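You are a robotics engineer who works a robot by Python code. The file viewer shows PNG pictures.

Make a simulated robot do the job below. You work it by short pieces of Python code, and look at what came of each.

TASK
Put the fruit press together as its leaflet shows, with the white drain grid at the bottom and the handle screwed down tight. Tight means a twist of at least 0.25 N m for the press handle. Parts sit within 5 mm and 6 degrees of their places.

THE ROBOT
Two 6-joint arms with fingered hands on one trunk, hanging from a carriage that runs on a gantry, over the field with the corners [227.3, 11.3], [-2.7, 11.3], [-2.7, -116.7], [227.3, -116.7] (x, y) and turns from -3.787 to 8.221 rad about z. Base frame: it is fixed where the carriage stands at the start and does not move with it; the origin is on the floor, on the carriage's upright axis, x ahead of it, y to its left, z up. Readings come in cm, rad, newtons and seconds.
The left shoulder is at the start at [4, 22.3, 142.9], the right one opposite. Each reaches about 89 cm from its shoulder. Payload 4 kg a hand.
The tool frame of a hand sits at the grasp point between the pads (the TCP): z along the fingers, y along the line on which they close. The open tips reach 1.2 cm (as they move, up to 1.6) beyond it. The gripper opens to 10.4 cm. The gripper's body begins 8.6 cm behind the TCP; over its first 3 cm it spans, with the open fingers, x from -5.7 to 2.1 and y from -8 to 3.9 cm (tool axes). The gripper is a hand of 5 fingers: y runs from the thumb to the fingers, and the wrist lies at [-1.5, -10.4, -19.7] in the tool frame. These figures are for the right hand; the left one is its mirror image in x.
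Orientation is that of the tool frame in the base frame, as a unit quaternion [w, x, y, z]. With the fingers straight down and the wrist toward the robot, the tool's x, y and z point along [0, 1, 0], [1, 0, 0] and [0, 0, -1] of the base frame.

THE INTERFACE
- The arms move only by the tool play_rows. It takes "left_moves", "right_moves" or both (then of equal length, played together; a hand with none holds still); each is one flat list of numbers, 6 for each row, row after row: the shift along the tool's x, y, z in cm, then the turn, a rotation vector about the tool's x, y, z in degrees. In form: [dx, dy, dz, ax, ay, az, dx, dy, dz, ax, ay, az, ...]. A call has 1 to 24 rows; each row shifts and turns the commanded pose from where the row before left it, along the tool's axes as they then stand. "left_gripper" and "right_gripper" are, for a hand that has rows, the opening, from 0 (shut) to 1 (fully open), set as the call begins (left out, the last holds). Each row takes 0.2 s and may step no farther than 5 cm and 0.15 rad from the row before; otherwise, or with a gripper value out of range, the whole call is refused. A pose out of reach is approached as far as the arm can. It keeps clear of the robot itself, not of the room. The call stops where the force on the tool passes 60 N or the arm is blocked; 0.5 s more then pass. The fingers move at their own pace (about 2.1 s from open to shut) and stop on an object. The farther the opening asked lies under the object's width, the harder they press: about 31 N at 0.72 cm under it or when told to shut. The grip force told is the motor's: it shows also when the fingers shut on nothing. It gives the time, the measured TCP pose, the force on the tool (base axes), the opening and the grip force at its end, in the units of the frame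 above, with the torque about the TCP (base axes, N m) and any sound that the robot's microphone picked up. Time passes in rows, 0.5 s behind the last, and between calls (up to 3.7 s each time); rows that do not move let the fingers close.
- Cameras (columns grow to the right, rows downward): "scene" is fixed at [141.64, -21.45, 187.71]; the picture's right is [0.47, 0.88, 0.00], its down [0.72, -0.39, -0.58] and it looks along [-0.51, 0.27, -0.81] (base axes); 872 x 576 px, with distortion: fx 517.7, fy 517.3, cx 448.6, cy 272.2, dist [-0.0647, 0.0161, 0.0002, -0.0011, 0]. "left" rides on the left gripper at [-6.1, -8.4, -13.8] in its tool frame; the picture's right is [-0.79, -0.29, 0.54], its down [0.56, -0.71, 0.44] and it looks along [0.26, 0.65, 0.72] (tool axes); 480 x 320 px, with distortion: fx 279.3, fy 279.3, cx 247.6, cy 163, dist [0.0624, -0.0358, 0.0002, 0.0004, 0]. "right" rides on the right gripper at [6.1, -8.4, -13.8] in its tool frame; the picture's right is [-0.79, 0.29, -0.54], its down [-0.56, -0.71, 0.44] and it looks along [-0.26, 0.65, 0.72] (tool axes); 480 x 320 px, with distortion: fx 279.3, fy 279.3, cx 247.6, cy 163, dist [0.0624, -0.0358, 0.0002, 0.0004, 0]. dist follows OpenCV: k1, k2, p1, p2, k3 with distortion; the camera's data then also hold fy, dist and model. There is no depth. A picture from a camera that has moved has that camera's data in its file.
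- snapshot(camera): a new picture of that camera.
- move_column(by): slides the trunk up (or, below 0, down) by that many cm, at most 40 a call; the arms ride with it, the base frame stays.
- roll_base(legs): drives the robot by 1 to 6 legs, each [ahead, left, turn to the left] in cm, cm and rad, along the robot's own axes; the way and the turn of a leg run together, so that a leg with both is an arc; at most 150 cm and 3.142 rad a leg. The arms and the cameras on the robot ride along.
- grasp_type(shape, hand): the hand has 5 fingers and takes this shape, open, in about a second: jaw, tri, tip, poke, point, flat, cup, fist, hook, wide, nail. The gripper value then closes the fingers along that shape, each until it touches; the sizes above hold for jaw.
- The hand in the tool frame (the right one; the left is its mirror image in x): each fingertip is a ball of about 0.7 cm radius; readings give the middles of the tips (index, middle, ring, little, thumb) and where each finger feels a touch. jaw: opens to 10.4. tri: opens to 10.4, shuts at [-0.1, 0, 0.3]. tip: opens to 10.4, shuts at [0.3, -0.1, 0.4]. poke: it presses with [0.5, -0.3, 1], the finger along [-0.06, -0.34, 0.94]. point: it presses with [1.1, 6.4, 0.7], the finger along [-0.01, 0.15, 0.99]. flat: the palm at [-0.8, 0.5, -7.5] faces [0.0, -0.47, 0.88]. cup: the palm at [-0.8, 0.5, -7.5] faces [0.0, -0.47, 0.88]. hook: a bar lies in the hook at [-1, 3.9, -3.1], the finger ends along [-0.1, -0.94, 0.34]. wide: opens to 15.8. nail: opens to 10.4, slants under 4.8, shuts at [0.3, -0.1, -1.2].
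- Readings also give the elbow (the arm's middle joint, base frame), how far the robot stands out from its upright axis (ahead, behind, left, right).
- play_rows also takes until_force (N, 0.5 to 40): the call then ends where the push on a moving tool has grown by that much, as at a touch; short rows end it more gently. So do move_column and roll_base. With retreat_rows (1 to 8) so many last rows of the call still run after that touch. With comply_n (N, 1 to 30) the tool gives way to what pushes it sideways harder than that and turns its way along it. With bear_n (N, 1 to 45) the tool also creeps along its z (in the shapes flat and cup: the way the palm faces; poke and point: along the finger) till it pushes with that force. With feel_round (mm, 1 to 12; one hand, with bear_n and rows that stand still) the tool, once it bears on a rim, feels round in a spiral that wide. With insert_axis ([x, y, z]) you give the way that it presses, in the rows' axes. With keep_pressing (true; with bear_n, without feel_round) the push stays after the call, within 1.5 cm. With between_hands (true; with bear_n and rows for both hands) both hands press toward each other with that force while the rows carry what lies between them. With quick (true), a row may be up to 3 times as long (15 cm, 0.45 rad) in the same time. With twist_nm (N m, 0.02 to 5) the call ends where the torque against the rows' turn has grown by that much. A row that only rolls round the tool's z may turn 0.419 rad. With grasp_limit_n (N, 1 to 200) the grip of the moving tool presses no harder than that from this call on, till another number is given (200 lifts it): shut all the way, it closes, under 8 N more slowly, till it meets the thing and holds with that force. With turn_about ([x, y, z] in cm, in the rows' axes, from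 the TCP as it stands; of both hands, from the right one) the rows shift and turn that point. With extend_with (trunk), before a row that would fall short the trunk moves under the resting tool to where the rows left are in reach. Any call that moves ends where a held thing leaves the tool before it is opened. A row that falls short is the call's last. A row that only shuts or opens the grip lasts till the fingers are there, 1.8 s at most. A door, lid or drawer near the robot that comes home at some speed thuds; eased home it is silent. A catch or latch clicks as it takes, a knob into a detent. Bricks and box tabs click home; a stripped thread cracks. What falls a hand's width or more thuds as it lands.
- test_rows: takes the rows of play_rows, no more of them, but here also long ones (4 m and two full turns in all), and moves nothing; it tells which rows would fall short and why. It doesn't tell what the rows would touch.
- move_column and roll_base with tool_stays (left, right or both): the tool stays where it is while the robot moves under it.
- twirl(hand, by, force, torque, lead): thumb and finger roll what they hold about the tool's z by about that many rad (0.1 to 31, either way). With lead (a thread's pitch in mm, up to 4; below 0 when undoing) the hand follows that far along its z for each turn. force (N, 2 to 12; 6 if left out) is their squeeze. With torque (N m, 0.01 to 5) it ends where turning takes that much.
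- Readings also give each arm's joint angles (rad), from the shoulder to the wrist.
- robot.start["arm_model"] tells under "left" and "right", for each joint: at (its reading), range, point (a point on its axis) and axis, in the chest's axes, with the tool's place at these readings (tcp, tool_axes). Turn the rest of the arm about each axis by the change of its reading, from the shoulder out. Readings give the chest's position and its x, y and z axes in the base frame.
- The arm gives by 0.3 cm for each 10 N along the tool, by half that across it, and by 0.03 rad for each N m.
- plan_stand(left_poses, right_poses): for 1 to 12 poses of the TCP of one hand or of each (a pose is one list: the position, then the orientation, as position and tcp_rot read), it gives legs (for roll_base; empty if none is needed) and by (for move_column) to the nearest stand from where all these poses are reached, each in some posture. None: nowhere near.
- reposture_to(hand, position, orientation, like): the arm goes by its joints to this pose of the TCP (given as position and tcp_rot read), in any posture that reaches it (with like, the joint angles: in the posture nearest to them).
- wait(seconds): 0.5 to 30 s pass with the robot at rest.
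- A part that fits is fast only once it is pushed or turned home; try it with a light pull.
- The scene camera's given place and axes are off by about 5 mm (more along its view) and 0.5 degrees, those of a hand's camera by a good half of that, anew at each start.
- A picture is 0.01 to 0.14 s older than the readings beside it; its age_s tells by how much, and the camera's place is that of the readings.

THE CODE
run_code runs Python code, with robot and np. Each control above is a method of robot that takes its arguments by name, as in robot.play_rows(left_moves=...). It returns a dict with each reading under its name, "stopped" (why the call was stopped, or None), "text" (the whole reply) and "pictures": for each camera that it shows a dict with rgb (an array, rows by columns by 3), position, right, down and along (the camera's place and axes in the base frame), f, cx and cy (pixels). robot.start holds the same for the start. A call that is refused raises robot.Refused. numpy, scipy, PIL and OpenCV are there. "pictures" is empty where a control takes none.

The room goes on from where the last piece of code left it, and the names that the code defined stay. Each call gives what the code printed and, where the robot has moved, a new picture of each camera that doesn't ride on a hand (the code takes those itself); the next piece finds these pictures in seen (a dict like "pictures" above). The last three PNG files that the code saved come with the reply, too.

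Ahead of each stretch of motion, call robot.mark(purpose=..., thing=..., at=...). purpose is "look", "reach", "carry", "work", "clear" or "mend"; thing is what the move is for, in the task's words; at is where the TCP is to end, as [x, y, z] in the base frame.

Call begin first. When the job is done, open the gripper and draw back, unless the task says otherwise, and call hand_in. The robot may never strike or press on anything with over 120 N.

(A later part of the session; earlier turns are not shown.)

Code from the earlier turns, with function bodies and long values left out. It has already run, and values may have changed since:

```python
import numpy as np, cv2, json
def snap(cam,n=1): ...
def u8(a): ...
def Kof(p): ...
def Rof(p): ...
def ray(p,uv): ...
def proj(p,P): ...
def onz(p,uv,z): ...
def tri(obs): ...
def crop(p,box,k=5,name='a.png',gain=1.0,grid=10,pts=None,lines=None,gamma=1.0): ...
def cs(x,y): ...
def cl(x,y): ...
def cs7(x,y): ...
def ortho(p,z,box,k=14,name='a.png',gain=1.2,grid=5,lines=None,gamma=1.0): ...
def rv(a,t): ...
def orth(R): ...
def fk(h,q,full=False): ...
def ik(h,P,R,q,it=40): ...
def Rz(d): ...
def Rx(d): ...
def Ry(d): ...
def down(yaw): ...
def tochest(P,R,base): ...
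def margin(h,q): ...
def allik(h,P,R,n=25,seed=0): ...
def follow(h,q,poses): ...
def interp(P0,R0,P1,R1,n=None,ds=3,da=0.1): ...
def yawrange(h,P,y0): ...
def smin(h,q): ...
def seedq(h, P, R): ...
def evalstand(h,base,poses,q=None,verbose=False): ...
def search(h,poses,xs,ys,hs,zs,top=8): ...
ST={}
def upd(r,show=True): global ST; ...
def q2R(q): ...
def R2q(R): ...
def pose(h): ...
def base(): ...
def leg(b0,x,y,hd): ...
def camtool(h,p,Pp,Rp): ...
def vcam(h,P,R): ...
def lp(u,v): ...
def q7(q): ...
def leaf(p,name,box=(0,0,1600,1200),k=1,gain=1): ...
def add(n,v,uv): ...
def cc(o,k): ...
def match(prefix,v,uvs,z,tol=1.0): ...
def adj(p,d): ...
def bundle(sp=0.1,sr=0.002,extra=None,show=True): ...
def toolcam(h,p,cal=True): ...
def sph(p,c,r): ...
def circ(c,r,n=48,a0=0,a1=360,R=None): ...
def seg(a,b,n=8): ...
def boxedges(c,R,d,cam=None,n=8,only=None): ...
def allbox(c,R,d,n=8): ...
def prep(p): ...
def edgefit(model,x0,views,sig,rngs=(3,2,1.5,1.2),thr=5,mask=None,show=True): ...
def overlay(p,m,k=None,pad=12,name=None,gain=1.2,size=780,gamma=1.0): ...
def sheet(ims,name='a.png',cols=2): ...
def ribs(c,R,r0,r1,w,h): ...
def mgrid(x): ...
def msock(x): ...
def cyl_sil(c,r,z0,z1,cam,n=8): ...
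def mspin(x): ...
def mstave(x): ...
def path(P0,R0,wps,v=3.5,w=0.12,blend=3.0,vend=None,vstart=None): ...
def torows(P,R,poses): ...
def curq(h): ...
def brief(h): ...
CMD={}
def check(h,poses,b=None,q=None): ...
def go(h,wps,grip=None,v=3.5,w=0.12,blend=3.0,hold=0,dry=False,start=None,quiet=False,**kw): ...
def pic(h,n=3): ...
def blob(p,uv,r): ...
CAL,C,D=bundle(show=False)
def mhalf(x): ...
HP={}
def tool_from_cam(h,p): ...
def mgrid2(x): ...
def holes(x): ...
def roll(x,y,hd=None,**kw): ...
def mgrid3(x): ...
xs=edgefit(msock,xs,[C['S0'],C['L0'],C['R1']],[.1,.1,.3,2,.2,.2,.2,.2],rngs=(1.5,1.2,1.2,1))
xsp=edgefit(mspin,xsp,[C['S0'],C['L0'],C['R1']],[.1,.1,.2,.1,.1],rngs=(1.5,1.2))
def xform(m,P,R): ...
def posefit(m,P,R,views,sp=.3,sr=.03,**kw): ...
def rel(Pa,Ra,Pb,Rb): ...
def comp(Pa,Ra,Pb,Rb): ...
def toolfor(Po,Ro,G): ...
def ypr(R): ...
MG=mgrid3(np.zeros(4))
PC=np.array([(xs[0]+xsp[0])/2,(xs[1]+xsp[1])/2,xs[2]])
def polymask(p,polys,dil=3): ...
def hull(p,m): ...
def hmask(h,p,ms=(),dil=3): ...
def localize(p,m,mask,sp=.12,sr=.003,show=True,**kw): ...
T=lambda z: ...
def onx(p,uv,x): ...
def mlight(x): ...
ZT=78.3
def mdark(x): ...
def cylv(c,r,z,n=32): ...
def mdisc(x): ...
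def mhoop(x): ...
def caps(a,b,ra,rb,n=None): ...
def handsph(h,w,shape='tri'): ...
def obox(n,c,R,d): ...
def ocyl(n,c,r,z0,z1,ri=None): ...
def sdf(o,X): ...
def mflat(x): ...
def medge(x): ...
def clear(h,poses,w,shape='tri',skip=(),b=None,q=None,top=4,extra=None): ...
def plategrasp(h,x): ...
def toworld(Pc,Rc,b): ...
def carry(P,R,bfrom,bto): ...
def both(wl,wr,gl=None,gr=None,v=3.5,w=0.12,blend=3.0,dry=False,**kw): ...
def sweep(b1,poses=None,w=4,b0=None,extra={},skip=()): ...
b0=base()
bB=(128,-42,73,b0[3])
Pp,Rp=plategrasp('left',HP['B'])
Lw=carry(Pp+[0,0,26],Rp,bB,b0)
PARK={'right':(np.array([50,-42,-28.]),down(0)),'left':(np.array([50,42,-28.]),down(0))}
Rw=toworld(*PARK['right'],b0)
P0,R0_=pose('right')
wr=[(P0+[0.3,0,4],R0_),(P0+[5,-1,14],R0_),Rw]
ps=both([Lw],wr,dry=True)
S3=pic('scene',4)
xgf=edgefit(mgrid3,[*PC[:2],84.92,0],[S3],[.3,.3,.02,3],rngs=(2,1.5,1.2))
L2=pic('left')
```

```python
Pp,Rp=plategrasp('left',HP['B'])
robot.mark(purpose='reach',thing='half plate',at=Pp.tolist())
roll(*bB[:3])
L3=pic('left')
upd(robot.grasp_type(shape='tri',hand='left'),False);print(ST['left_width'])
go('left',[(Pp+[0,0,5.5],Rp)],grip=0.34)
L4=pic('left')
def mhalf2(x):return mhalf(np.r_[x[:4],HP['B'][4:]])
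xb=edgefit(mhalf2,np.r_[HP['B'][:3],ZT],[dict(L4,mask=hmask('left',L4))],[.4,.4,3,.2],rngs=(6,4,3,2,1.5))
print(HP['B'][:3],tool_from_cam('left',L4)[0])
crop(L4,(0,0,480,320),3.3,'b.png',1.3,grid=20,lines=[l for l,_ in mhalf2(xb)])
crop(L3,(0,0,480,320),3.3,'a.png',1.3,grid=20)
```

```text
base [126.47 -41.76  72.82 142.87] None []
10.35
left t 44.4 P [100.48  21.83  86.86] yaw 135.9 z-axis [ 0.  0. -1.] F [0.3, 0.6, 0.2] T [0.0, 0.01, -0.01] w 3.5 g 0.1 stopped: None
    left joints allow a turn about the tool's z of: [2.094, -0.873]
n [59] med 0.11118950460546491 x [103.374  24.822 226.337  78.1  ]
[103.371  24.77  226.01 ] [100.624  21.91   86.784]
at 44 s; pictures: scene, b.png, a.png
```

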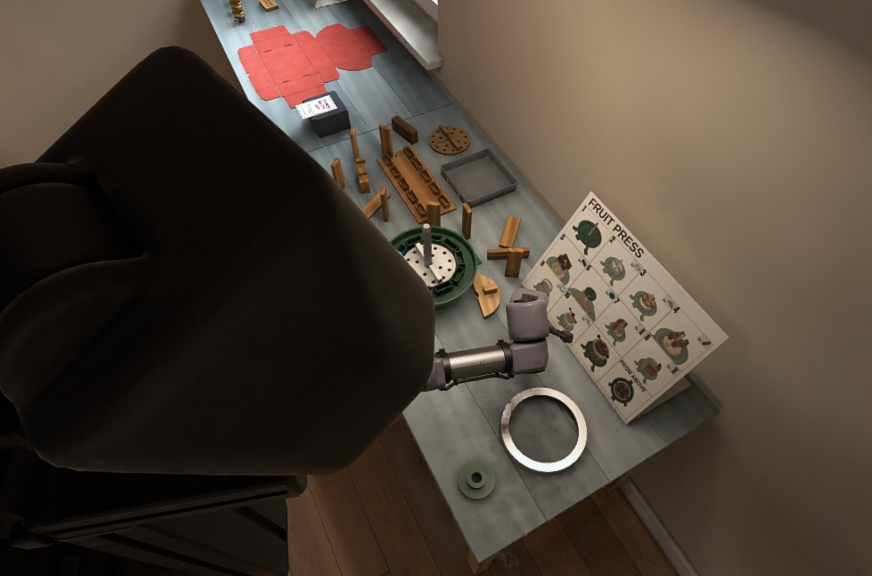

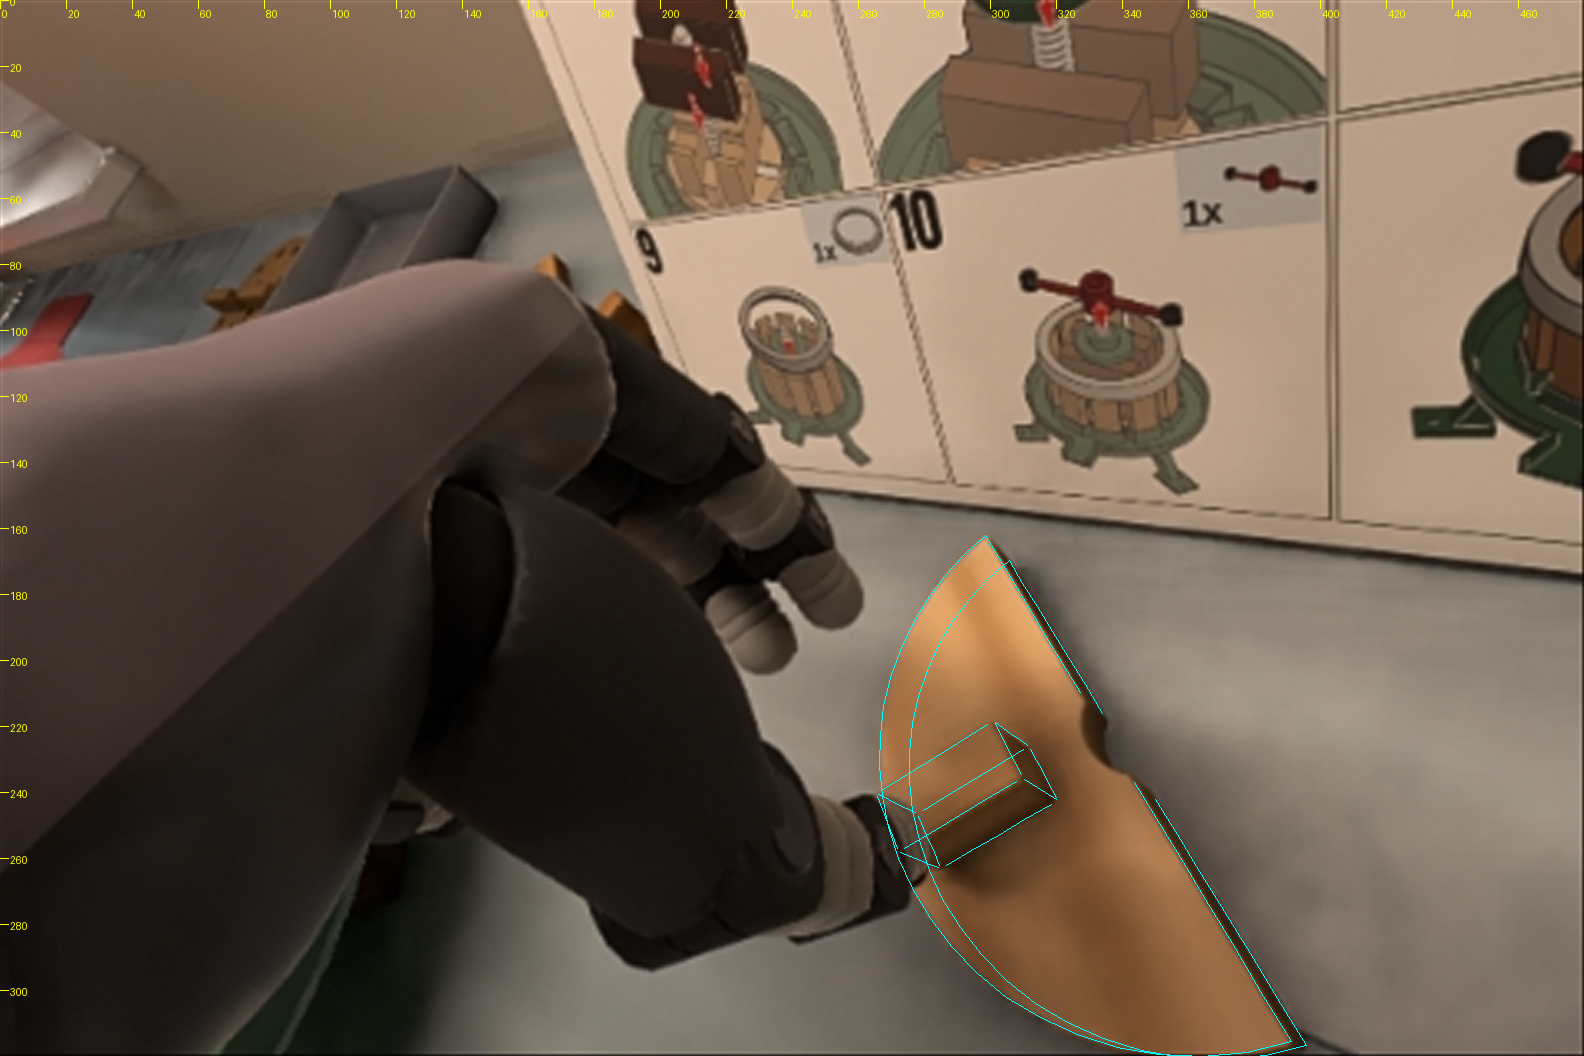

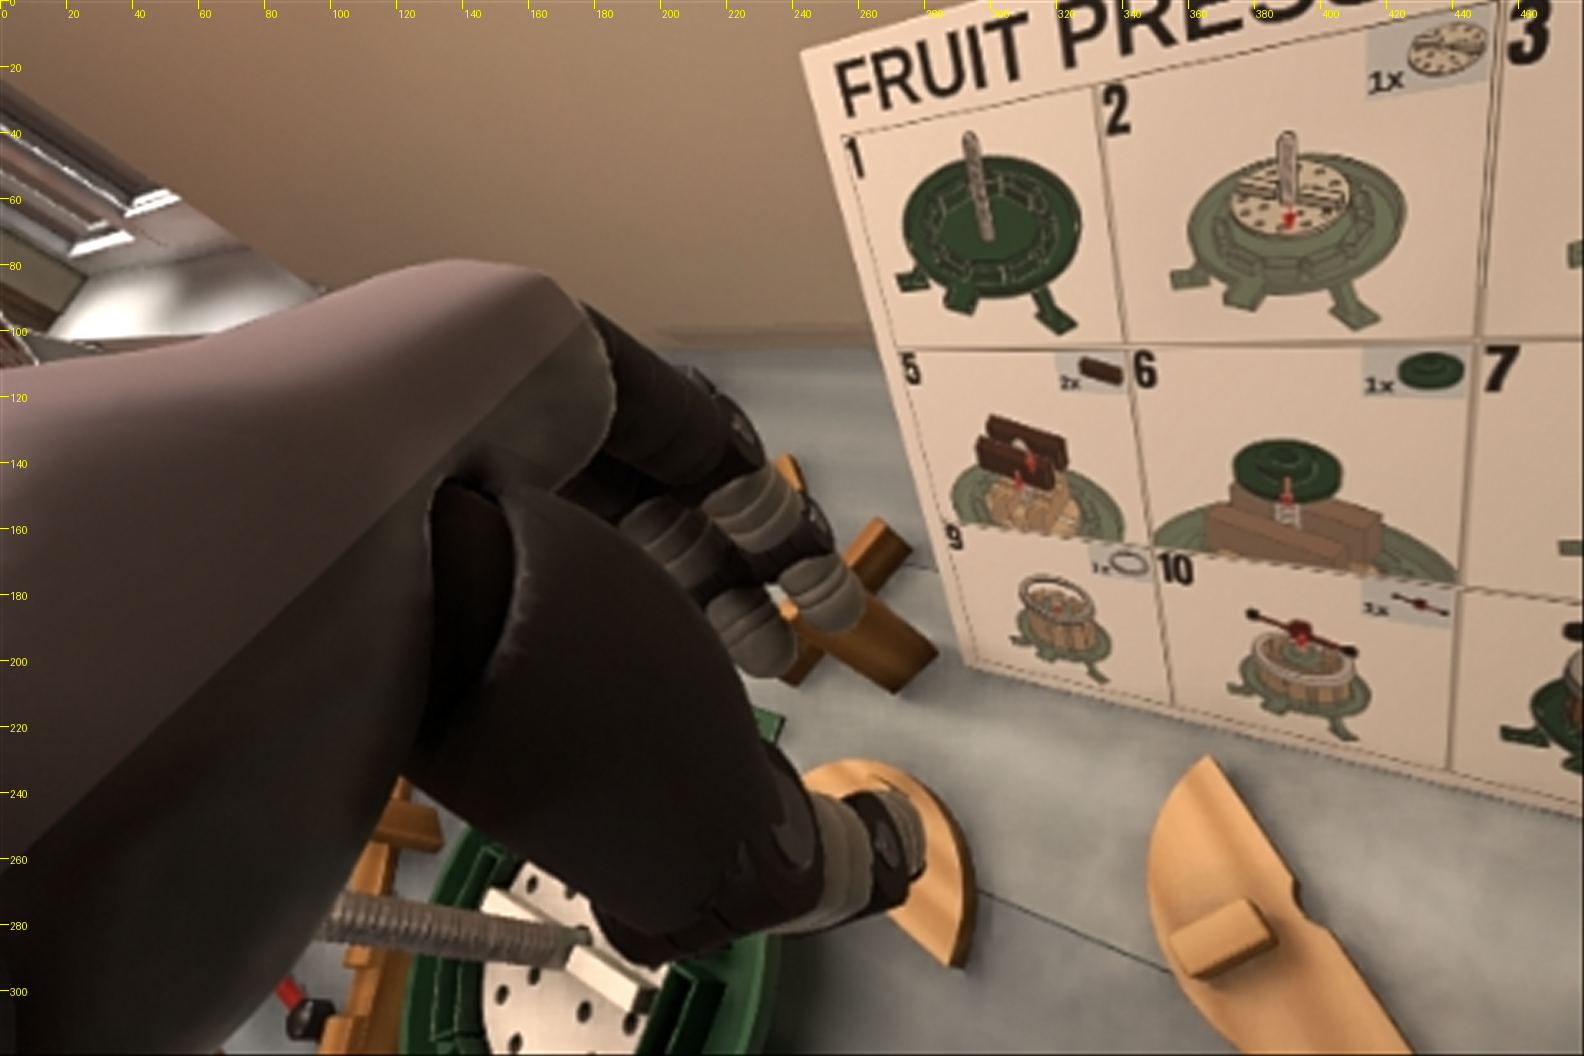

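```python
MH=mhalf2(np.zeros(4))
def fitin(h,p,m,P,R,sp=.3,sr=.03,rngs=(5,3,2,1.5),ms=(),**kw):
    return posefit(m,P,R,[dict(p,mask=hmask(h,p,ms))],sp,sr,rngs=rngs,**kw)
CMD['left']=tool_from_cam('left',L4)
Po=np.r_[xb[:2],xb[3]+.1];Ro=Rz(xb[2])
Pp=Po+Ro@[4.0,0,1.63+1.4];Rp=down(xb[2]-90)
go('left',[(Pp,Rp)],v=2)
L5=pic('left');Po2,Ro2=fitin('left',L5,MH,Po,Ro,sr=[.003,.003,.05]);print(Po2,ypr(Ro2),rel(*tool_from_cam('left',L5),Po2,Ro2)[0])
assert np.linalg.norm(Po2-Po)<.5
go('left',[],grip=0,hold=4);print(ST['left_fingertips'])
L6=pic('left');Po3,Ro3=fitin('left',L6,MH,Po2,Ro2);G=rel(*tool_from_cam('left',L6),Po3,Ro3);print(Po3,ypr(Ro3),G[0],G[0]+G[1]@[4,0,2.6])
sheet([overlay(L5,xform(MH,Po2,Ro2)),overlay(L6,xform(MH,Po3,Ro3))])
def boxsph(c,R,d,r=.5):
    g=np.meshgrid(*[np.linspace(-x/2+r,x/2-r,max(2,int(x/1.0))) for x in d]);X=np.stack([a.ravel() for a in g],1)
    return np.c_[np.array(c)+X@R.T,np.full(len(X),r)]
def heldsph(G,S):return np.c_[S[:,:3]@G[1].T+G[0],S[:,3]]
SH=np.vstack([np.c_[circ([0,0,.8],5.8,20,-76,76),np.full(21,.8)],np.c_[seg([1.45,-5.6,.8],[1.45,5.6,.8],12),np.full(13,.8)]])
Pq,Rq=toolfor(np.r_[PC[0],PC[1]-.3,88.2],Rz(270),G)
P0,R0_=CMD['left']
wp=[(P0+[0,-1,7],R0_),(np.r_[88,4,Pq[2]+3.5],down(170)),(Pq+[2,-2.5,2.5],Rq),(Pq,Rq)]
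ps=go('left',wp,dry=True);print(clear('left',ps,1.4,b=base(),q=curq('left'),extra=heldsph(G,SH),top=6))
```

```text
left t 45.6 P [100.54  21.93  81.23] yaw 136.2 z-axis [-0.002 -0.001 -1.   ] F [-0.1, -1.0, 0.4] T [0.01, 0.0, 0.02] w 3.5 g 0.1 stopped: None
    left joints allow a turn about the tool's z of: [1.745, -0.524]
n [50] med 0.13173502208355825 x [ 0.128  0.105 -0.077 -0.    -0.001 -0.001]
[103.503  24.927  78.124] [-133.696    0.034    0.063] [-4.093  0.005  3.094]
left t 47.7 P [100.52  21.91  81.2 ] yaw 136.2 z-axis [-0.001  0.002 -1.   ] F [-0.6, -0.9, 0.0] T [0.05, 0.03, 0.01] w 0.42 g 31.1 stopped: None
    left_mean force: [-0.08, -0.09, 0.47]
    left_touch: [[-0.52, 0.48, 0.35], [1.09, 0.43, 0.42], -, -, [0.1, -1.19, 0.22]]
    right_mean force: [0.08, -0.17, 0.11]
    left joints allow a turn about the tool's z of: [1.745, -0.524]
[[-0.52, 0.79, 0.41], [1.04, 0.79, 0.45], [2.65, -0.66, -6.23], [4.27, -0.97, -6.64], [0.1, -1.71, 0.39]]
n [47] med 0.13737290933238347 x [ 0.109 -0.169  0.005 -0.    -0.006 -0.009]
[103.611  24.758  78.129] [-134.215    0.262    0.328] [-4.062 -0.191  3.067] [-0.049 -0.139  0.487]
rows 15 ok True (np.float64(0.27), np.float64(0.27), array([-0.211,  0.75 ,  1.495,  0.133, -1.512,  1.929]))
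[(-0.05, 'spindle', 'held', 14), (1.5, 'table', 'held', 0), (2.16, 'leaflet', 'held', 0), (2.38, 'sockets', 'held', 14), (4.1, 'bowl', 'held', 14), (4.15, 'rim', 'held', 6)]
at 48 s; pictures: scene, a.png
```

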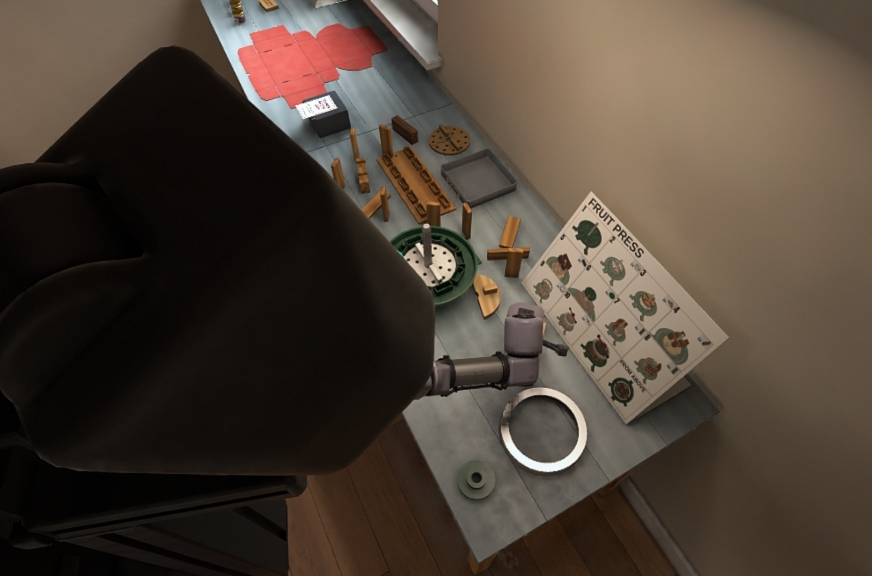

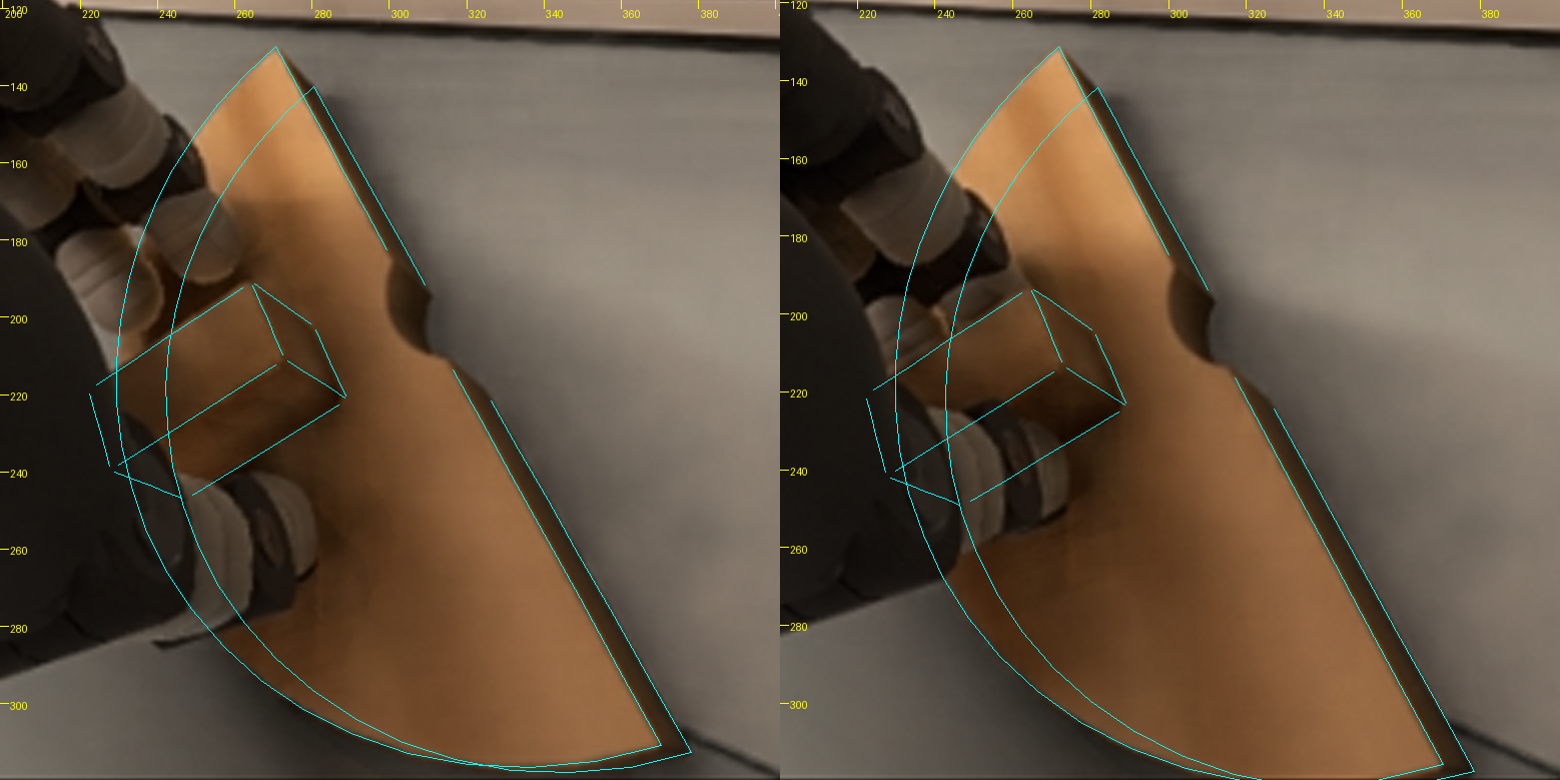

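```python
Pq,Rq=toolfor(np.r_[PC[0],PC[1]-.7,87.6],Rz(270),G)
wp=[(P0+[0,-1,7],R0_),(np.r_[88,4,Pq[2]+3.5],down(170)),(Pq+[2,-2.5,2.5],Rq),(Pq,Rq)]
robot.mark(purpose='carry',thing='half plate',at=(Pq+[0,.6,-2.7]).tolist())
go('left',wp)
L7=pic('left')
GRID=xform(MG,np.r_[73.3,10.08,84.92],Rz(0.1))
def spin(cam):return cyl_sil(np.r_[PC[:2],0],.97,87,98.5,cam,12)
Po,Ro=fitin('left',L7,MH,*comp(*tool_from_cam('left',L7),*G),sr=.06);print(Po,ypr(Ro))
hm=xform(MH,Po,Ro)
crop(L7,(0,0,480,320),3.3,'a.png',1.5,grid=20,lines=[l for l,_ in hm+msock(xs)+GRID+spin(L7['position'])],gamma=.8)
```

```text
left t 51.9 P [73.14  5.16 90.75] yaw -179.7 z-axis [-0.004 -0.004 -1.   ] F [0.0, 0.2, -1.4] T [0.0, 0.0, -0.02] w 0.39 g 31.5 stopped: None
    left_touch: [[-0.64, 0.43, 0.36], [0.98, 0.49, 0.38], -, -, [0.02, -1.21, 0.31]]
    left joints allow a turn about the tool's z of: [1.571, -1.571]
n [37] med 0.2448231694152964 x [ 0.037 -0.129 -0.222 -0.044 -0.035  0.014]
[73.521  9.007 87.411] [-89.34   -2.515   2.17 ]
at 52 s; pictures: scene, a.png
```

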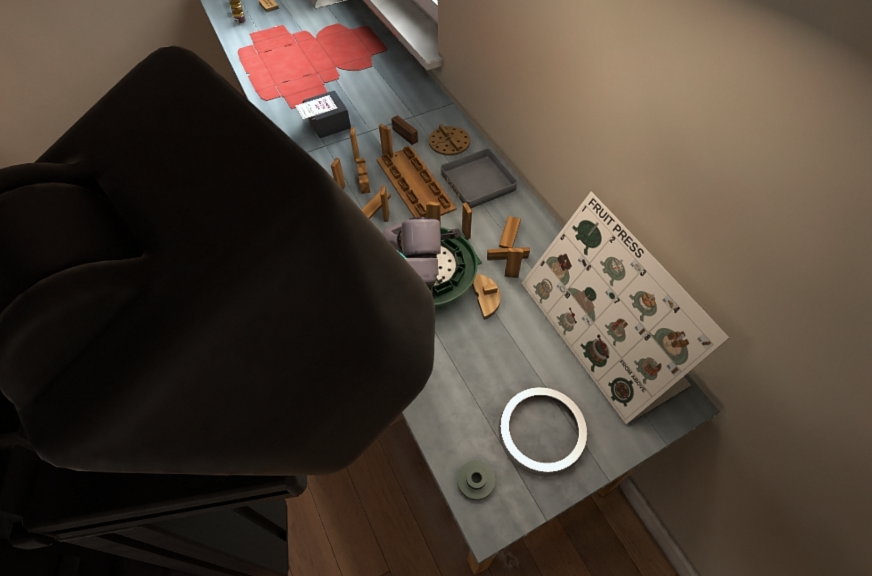

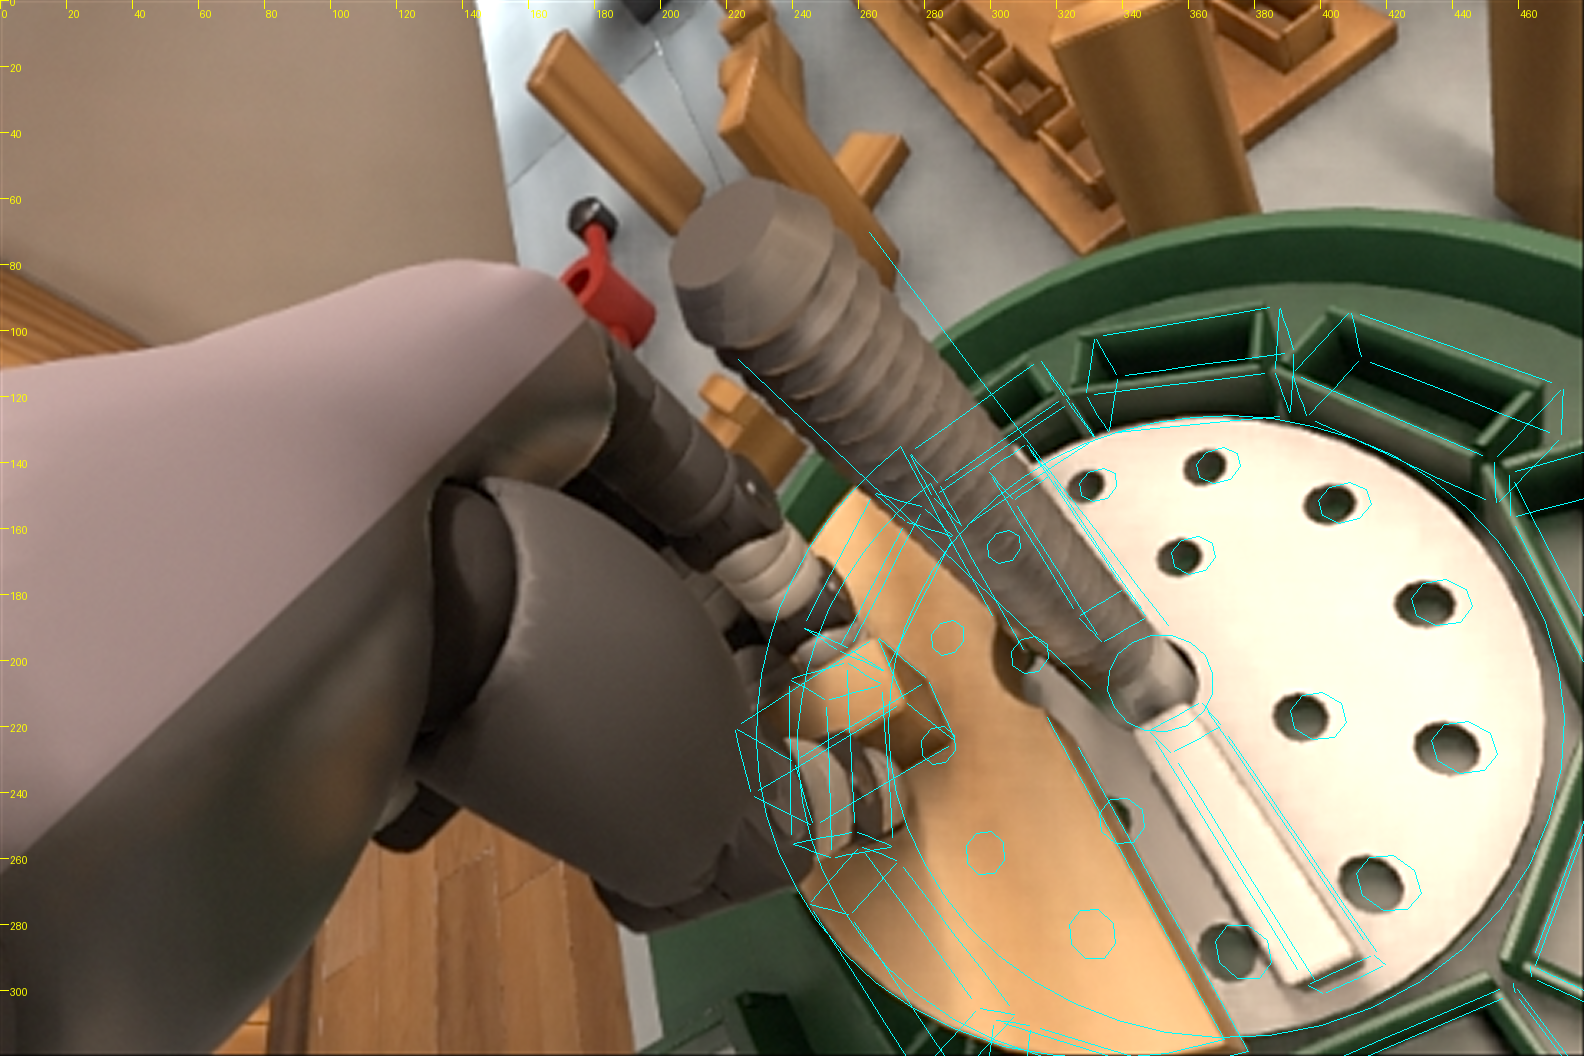

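```python
def spm(z0=87):return [(circ([*PC[:2],z],1.0),None) for z in(z0-2,99.6)]
def shiftm(m,c):return xform(m,-np.array(c,float),np.eye(3))
def inhand(h,p,m,G,sp=.15,sr=.02,ms=(),rngs=(4,3,2,1.5),show=True):
    # fit with the pivot at the TCP
    Pt,Rt=tool_from_cam(h,p);mt=xform(m,*G)
    P,R=posefit(mt,Pt,Rt,[dict(p,mask=hmask(h,p,ms))],sp,sr,rngs=rngs,show=show)
    return rel(Pt,Rt,*comp(P,R,*G))
G=inhand('left',L7,MH,G,ms=[spm()]);Po,Ro=comp(*tool_from_cam('left',L7),*G)
PRESS=msock(xs)+GRID
L7l=localize(L7,PRESS+spin(L7['position'])+[(circ(xsp[:3],.68,16),None)],hmask('left',L7,[xform(MH,Po,Ro)]),sp=.25,rngs=(7,5,3,2,1.5))
Pt,Rt=tool_from_cam('left',L7l);Po,Ro=comp(Pt,Rt,*G);print(Pt,Po,ypr(Ro))
crop(L7l,(180,40,480,320),5,'a.png',1.4,grid=20,lines=[l for l,_ in xform(MH,Po,Ro)+PRESS+cyl_sil(np.r_[PC[:2],0],.97,87,98.5,L7l['position'])]+[circ(xsp[:3],.68)],gamma=.8)
```

```text
n [33] med 0.12727288461129058 x [ 0.048  0.038  0.043 -0.044  0.002  0.006]
n [286] med 0.38696649023763446 x [ 0.155 -0.148 -0.026 -0.005  0.014  0.002]
[73.354  5.315 90.605] [73.573  9.276 87.404] [-89.917  -2.271   0.796]
at 52 s; pictures: a.png
```

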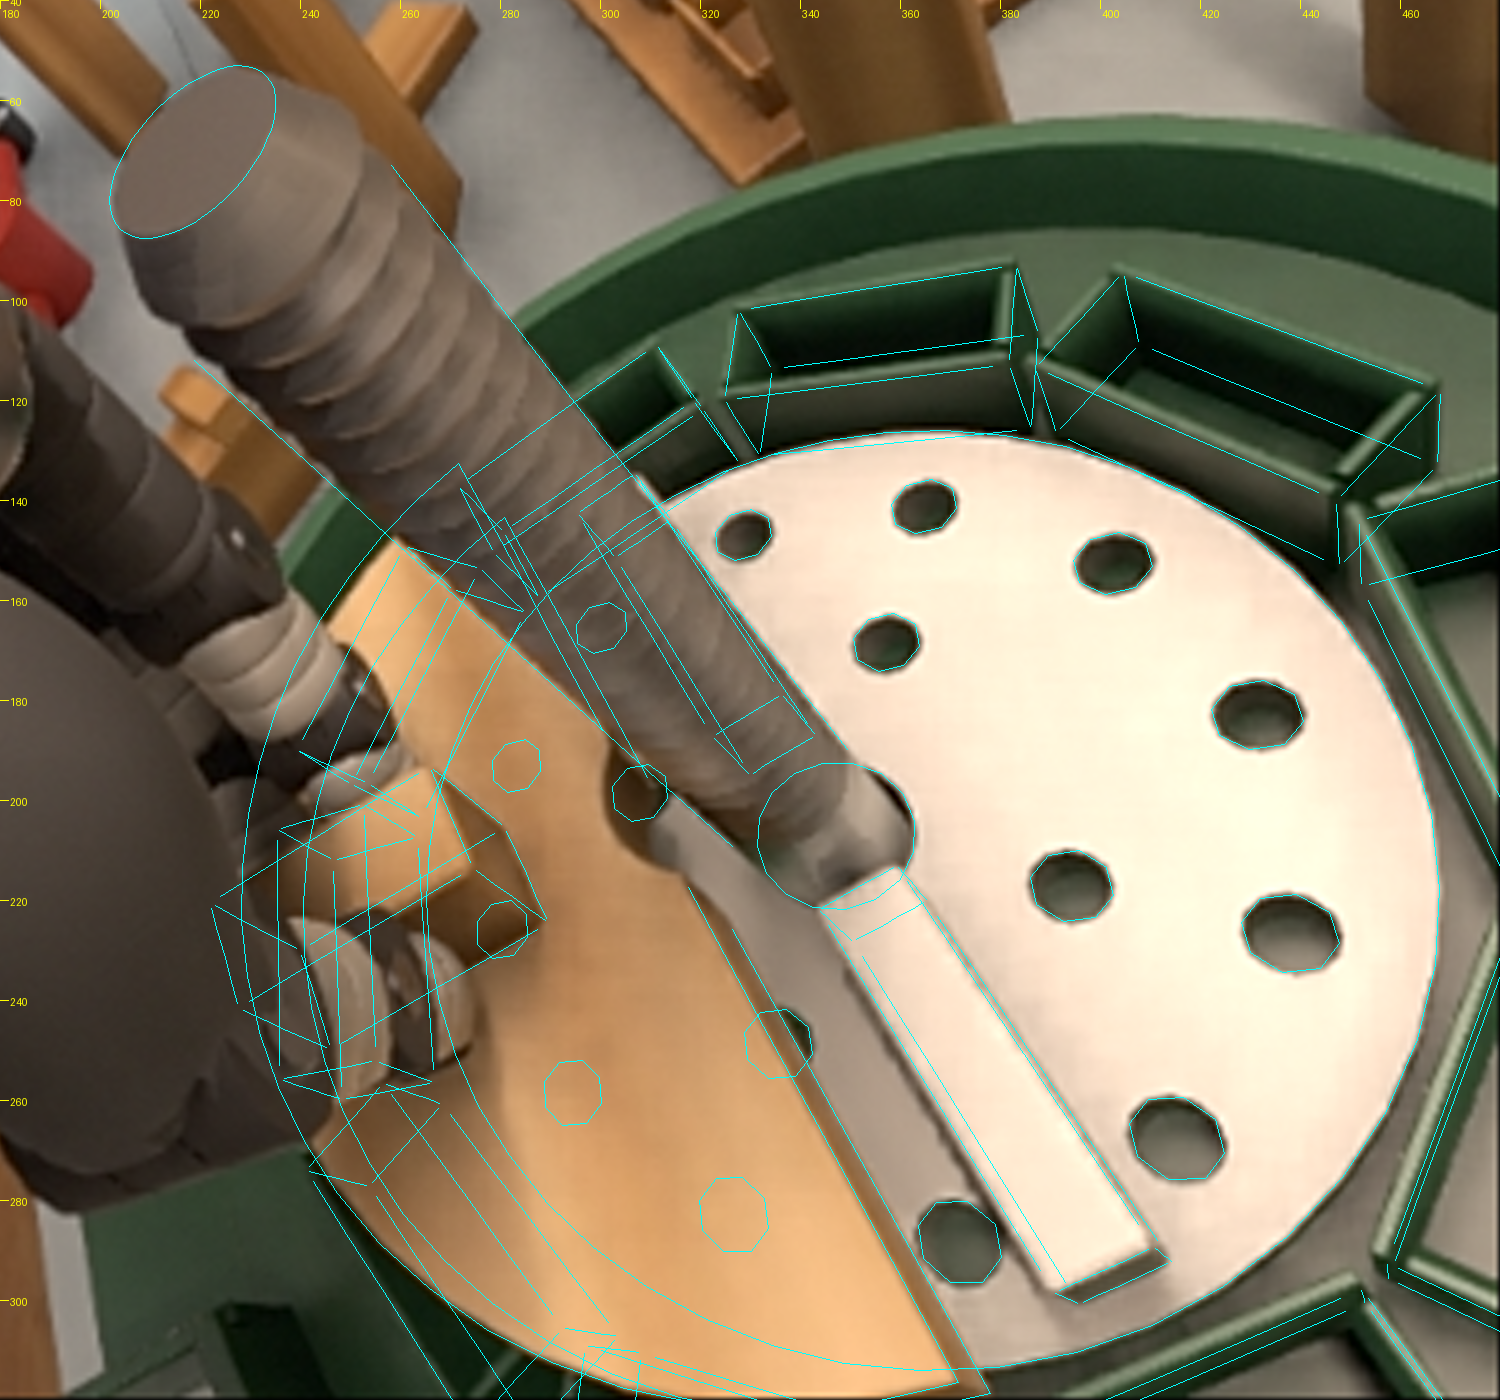

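```python
CMD['left']=(Pt,Rt)
T=lambda y,z:toolfor(np.r_[73.33,y,z],Rz(270)@Ry(-.6),G)
go('left',[T(9.87,86.8)],v=.8,w=.04)
r=go('left',[T(9.87,84.4)],v=.5,until_force=3)
L8=pic('left')
G=inhand('left',L8,MH,G,ms=[spm()]);Po,Ro=comp(*tool_from_cam('left',L8),*G)
L8l=localize(L8,PRESS+spin(L8['position']),hmask('left',L8,[xform(MH,Po,Ro)]),sp=.25,sr=.006,rngs=(7,5,3,2,1.5))
Pt,Rt=tool_from_cam('left',L8l);Po,Ro=comp(Pt,Rt,*G);print(Pt,Po,ypr(Ro))
crop(L8l,(180,40,480,320),5,'a.png',1.4,grid=20,lines=[l for l,_ in xform(MH,Po,Ro)+GRID],gamma=.8)
```

```text
left t 53.0 P [72.94  5.6  90.07] yaw -179.5 z-axis [-0.02   0.023 -1.   ] F [0.4, 0.2, -1.2] T [0.04, 0.0, -0.02] w 0.39 g 30.8 stopped: None
    left_touch: [[-0.58, 0.43, 0.35], [0.97, 0.46, 0.39], -, -, [0.03, -1.17, 0.33]]
    left joints allow a turn about the tool's z of: [1.571, -1.571]
left t 54.8 P [72.83  5.57 88.24] yaw -179.5 z-axis [-0.02   0.023 -1.   ] F [0.2, -0.5, 0.4] T [0.0, 0.04, 0.03] w 0.26 g 31.2 stopped: stopped in row 7 (left hand): the force on the tool changed by as much as was asked; the commanded pose now lies on the row's line, as far along as the tool got
    left_touch: [[-0.62, 0.44, 0.52], [1.0, 0.42, 0.4], -, -, [0.0, -1.19, 0.33]]
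    left joints allow a turn about the tool's z of: [1.571, -1.396]
    stopped in row 7 (left hand): the force on the tool changed by as much as was asked; the commanded pose now lies on the row's line, as far along as the tool got
n [27] med 0.10747963909008829 x [-0.001 -0.007 -0.003 -0.003  0.009  0.009]
n [244] med 0.41683412250019275 x [-0.037 -0.319  0.061  0.01   0.005  0.004]
[73.01   5.795 88.216] [73.099  9.782 85.046] [-89.45   -1.703  -1.033]
at 55 s; pictures: scene, a.png
```

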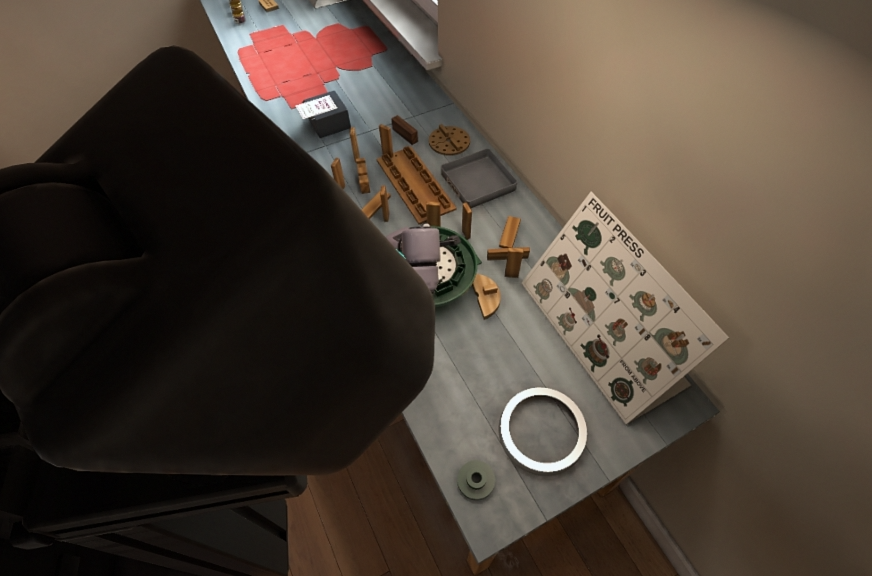

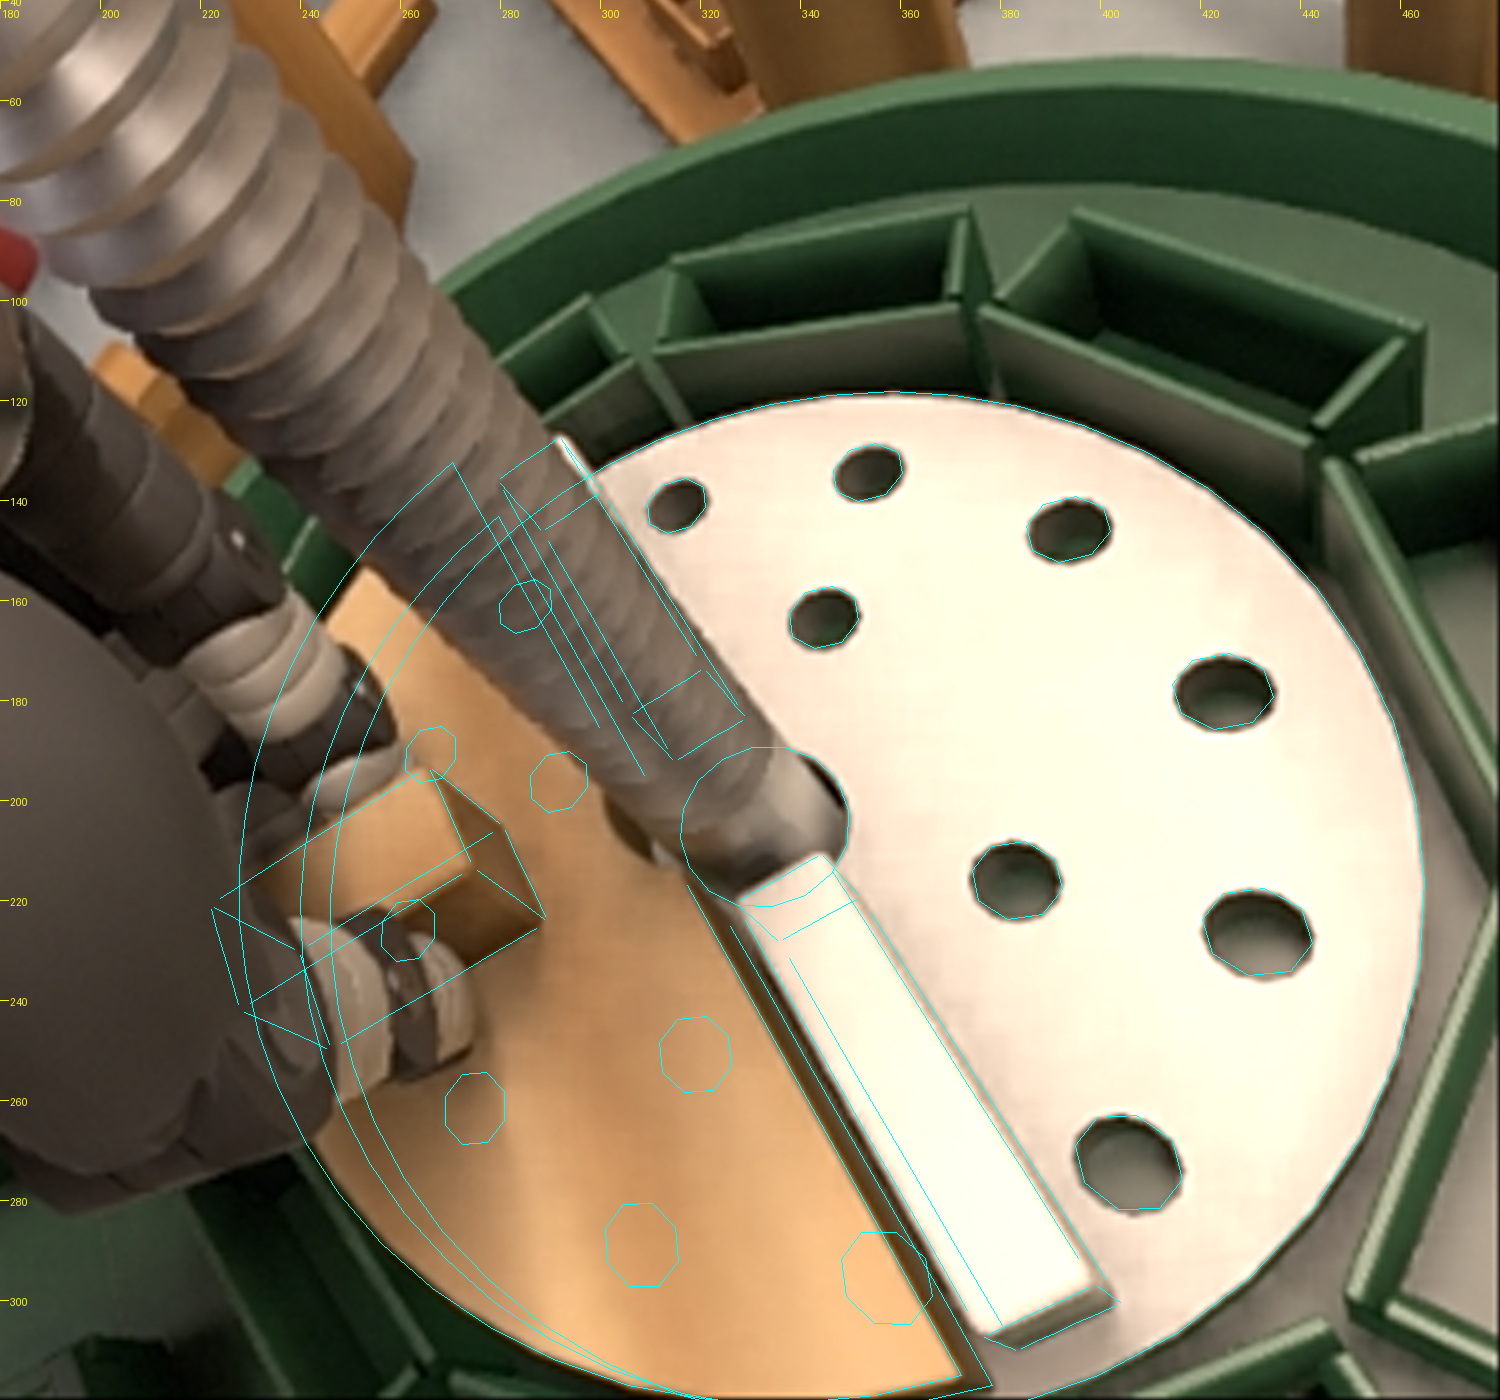

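```python
P0,R0_=pose('left');CMD['left']=None
go('left',[(P0+[.22,.17,.0],R0_)],v=.2,hold=1)
L9=pic('left');G=inhand('left',L9,MH,G,ms=[spm()]);Po,Ro=comp(*tool_from_cam('left',L9),*G)
L9l=localize(L9,PRESS+spin(L9['position']),hmask('left',L9,[xform(MH,Po,Ro)]),sp=.25,sr=.006,rngs=(7,5,3,2,1.5))
Pt,Rt=tool_from_cam('left',L9l);PB=comp(Pt,Rt,*G);print(PB[0],ypr(PB[1]))
Pp,Rp=plategrasp('left',HP['A'])
Pq,Rq=plategrasp('left',[PC[0],PC[1],90]);Pq[2]=88
for roll_ in(0,-10,10):
  for lean in(0,-10,10):
    print(roll_,lean,clear('left',[(Pp+[0,0,z],Rp@Rx(roll_)@Ry(lean)) for z in(0,3,6,10)],3.0,skip=('table',),top=3))
print(search('left',[(Pp+[0,0,14],Rp),(Pp,Rp),(Pp+[3,0,10],Rp),(Pq+[0,0,5],Rq),(Pq,Rq)],(80,88,96,104),(-41,-35,-29),(50,57,65),(142.9,),8))
```

```text
left t 56.2 P [73.14  5.72 88.19] yaw -179.5 z-axis [-0.02   0.023 -1.   ] F [0.3, 0.0, 0.0] T [-0.01, 0.05, 0.04] w 0.25 g 30.7 stopped: None
    left_touch: [[-0.62, 0.41, 0.4], [1.02, 0.29, 0.36], -, -, [0.0, -1.22, 0.27]]
    left joints allow a turn about the tool's z of: [1.571, -1.396]
n [30] med 0.13466837559148756 x [ 0.013  0.01  -0.005 -0.014  0.014  0.006]
n [262] med 0.3963615498595389 x [ 0.04  -0.096 -0.04   0.004  0.007  0.004]
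[73.367  9.918 84.982] [-89.088  -2.26   -1.82 ]
0 0 [(0.82, 'rim', 'thumb', 0), (1.42, 'bowl', 'thumb', 0), (2.01, 's1', 'palm', 0)]
0 -10 [(0.87, 's1', 'palm', 0), (1.65, 'rim', 'thumb', 0), (1.9, 'bowl', 'thumb', 0)]
0 10 [(-0.06, 'rim', 'thumb', 0), (0.91, 'bowl', 'thumb', 0), (1.18, 'spindle', 'cam', 0)]
-10 0 [(0.38, 'rim', 'thumb', 0), (0.96, 's1', 'palm', 0), (1.14, 'bowl', 'thumb', 0)]
-10 -10 [(-0.34, 's1', 'palm', 0), (1.37, 'rim', 'thumb', 0), (1.75, 'bowl', 'thumb', 0)]
-10 10 [(-0.59, 'rim', 'thumb', 0), (0.5, 'bowl', 'thumb', 0), (2.36, 'sockets', 'thumb', 0)]
10 0 [(1.23, 'rim', 'thumb', 0), (1.68, 'bowl', 'thumb', 0), (3.26, 's1', 'palm', 0)]
10 -10 [(1.78, 'rim', 'thumb', 1), (2.0, 'bowl', 'thumb', 0), (2.11, 's1', 'palm', 0)]
10 10 [(0.45, 'rim', 'thumb', 0), (0.97, 'spindle', 'cam', 1), (1.25, 'bowl', 'thumb', 0)]
[(np.float64(0.48), 80, -35, 50, 142.9), (np.float64(0.46), 88, -35, 57, 142.9), (np.float64(0.46), 88, -41, 50, 142.9), (np.float64(0.44), 104, -35, 65, 142.9), (np.float64(0.42), 96, -29, 65, 142.9), (np.float64(0.42), 80, -41, 50, 142.9), (np.float64(0.39), 88, -29, 57, 142.9), (np.float64(0.39), 80, -35, 57, 142.9)]
at 56 s; pictures: scene
```

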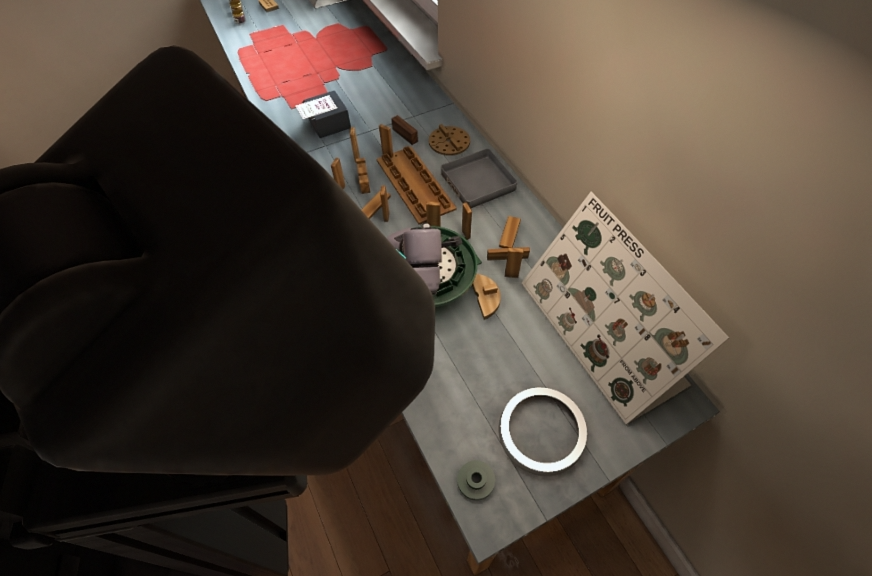

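```python
obox('plateB',[PC[0],PC[1]-3.3,85.75],np.eye(3),(11,5.4,1.63));obox('hB',[PC[0],PC[1]-4.02,87.6],np.eye(3),(1.4,3.25,2.05))
b0=base();bA=(90,-35,57,b0[3])
Pp,Rp=plategrasp('left',HP['A']);TA=Rx(6)@Ry(-4);Rp=Rp@TA
Lw=carry(Pp+[0,0,25],Rp,bA,b0);P0,R0_=pose('left');CMD['left']=None
wp=[(P0+[0,-.3,3.5],R0_),(P0+[3,-4,13],down(170)),(np.r_[92,4,107],down(90)),Lw]
ps=go('left',wp,dry=True,w=.14);print(clear('left',ps,2.8,b=b0,q=curq('left'),top=5))
sweep(bA,{'left':Lw})
assert check('left',ps)[0]
robot.mark(purpose='clear',thing='half plate',at=Lw[0].tolist())
go('left',[],grip=0.28,hold=2)
go('left',wp,w=.14)
robot.mark(purpose='reach',thing='half plate',at=Pp.tolist())
roll(*bA[:3])
L10=pic('left')
ps=go('left',[(Pp+[2,1,14],Rp),(Pp+[0,0,5],Rp)],dry=True);print(clear('left',ps,2.8,b=base(),q=curq('left'),top=5))
crop(L10,(0,0,480,320),3.3,'a.png',1.4,grid=20,lines=[l for l,_ in xform(MH,np.r_[HP['A'][:2],ZT],Rz(HP['A'][2]))])
```

```text
rows 27 ok False (np.float64(0.47), np.float64(0.19), array([-0.44 ,  0.949,  1.772,  0.282, -1.542,  2.084]))
[(0.97, 'hB', 'thumb', 0), (1.47, 'spindle', 'palm', 0), (2.33, 'plateB', 'middle', 0), (3.11, 'sockets', 'middle', 0), (4.79, 'bowl', 'middle', 0)]
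sweep left [(14.55, 'spindle', 'thumb', 0), (17.65, 's1', 'thumb', 0), (17.92, 'leaflet', 'little', 0)]
sweep right [(39.55, 'table', 'thumb', 0), (44.06, 'disc', 'thumb', 0), (47.44, 'hoop', 'index', 0)]
Traceback (most recent call last):
  File "code44", line 9, in <module>
    assert check('left',ps)[0]
           ~~~~~~~~~~~~~~~~^^^
AssertionError
at 56 s; pictures: none, as the robot has not moved
```

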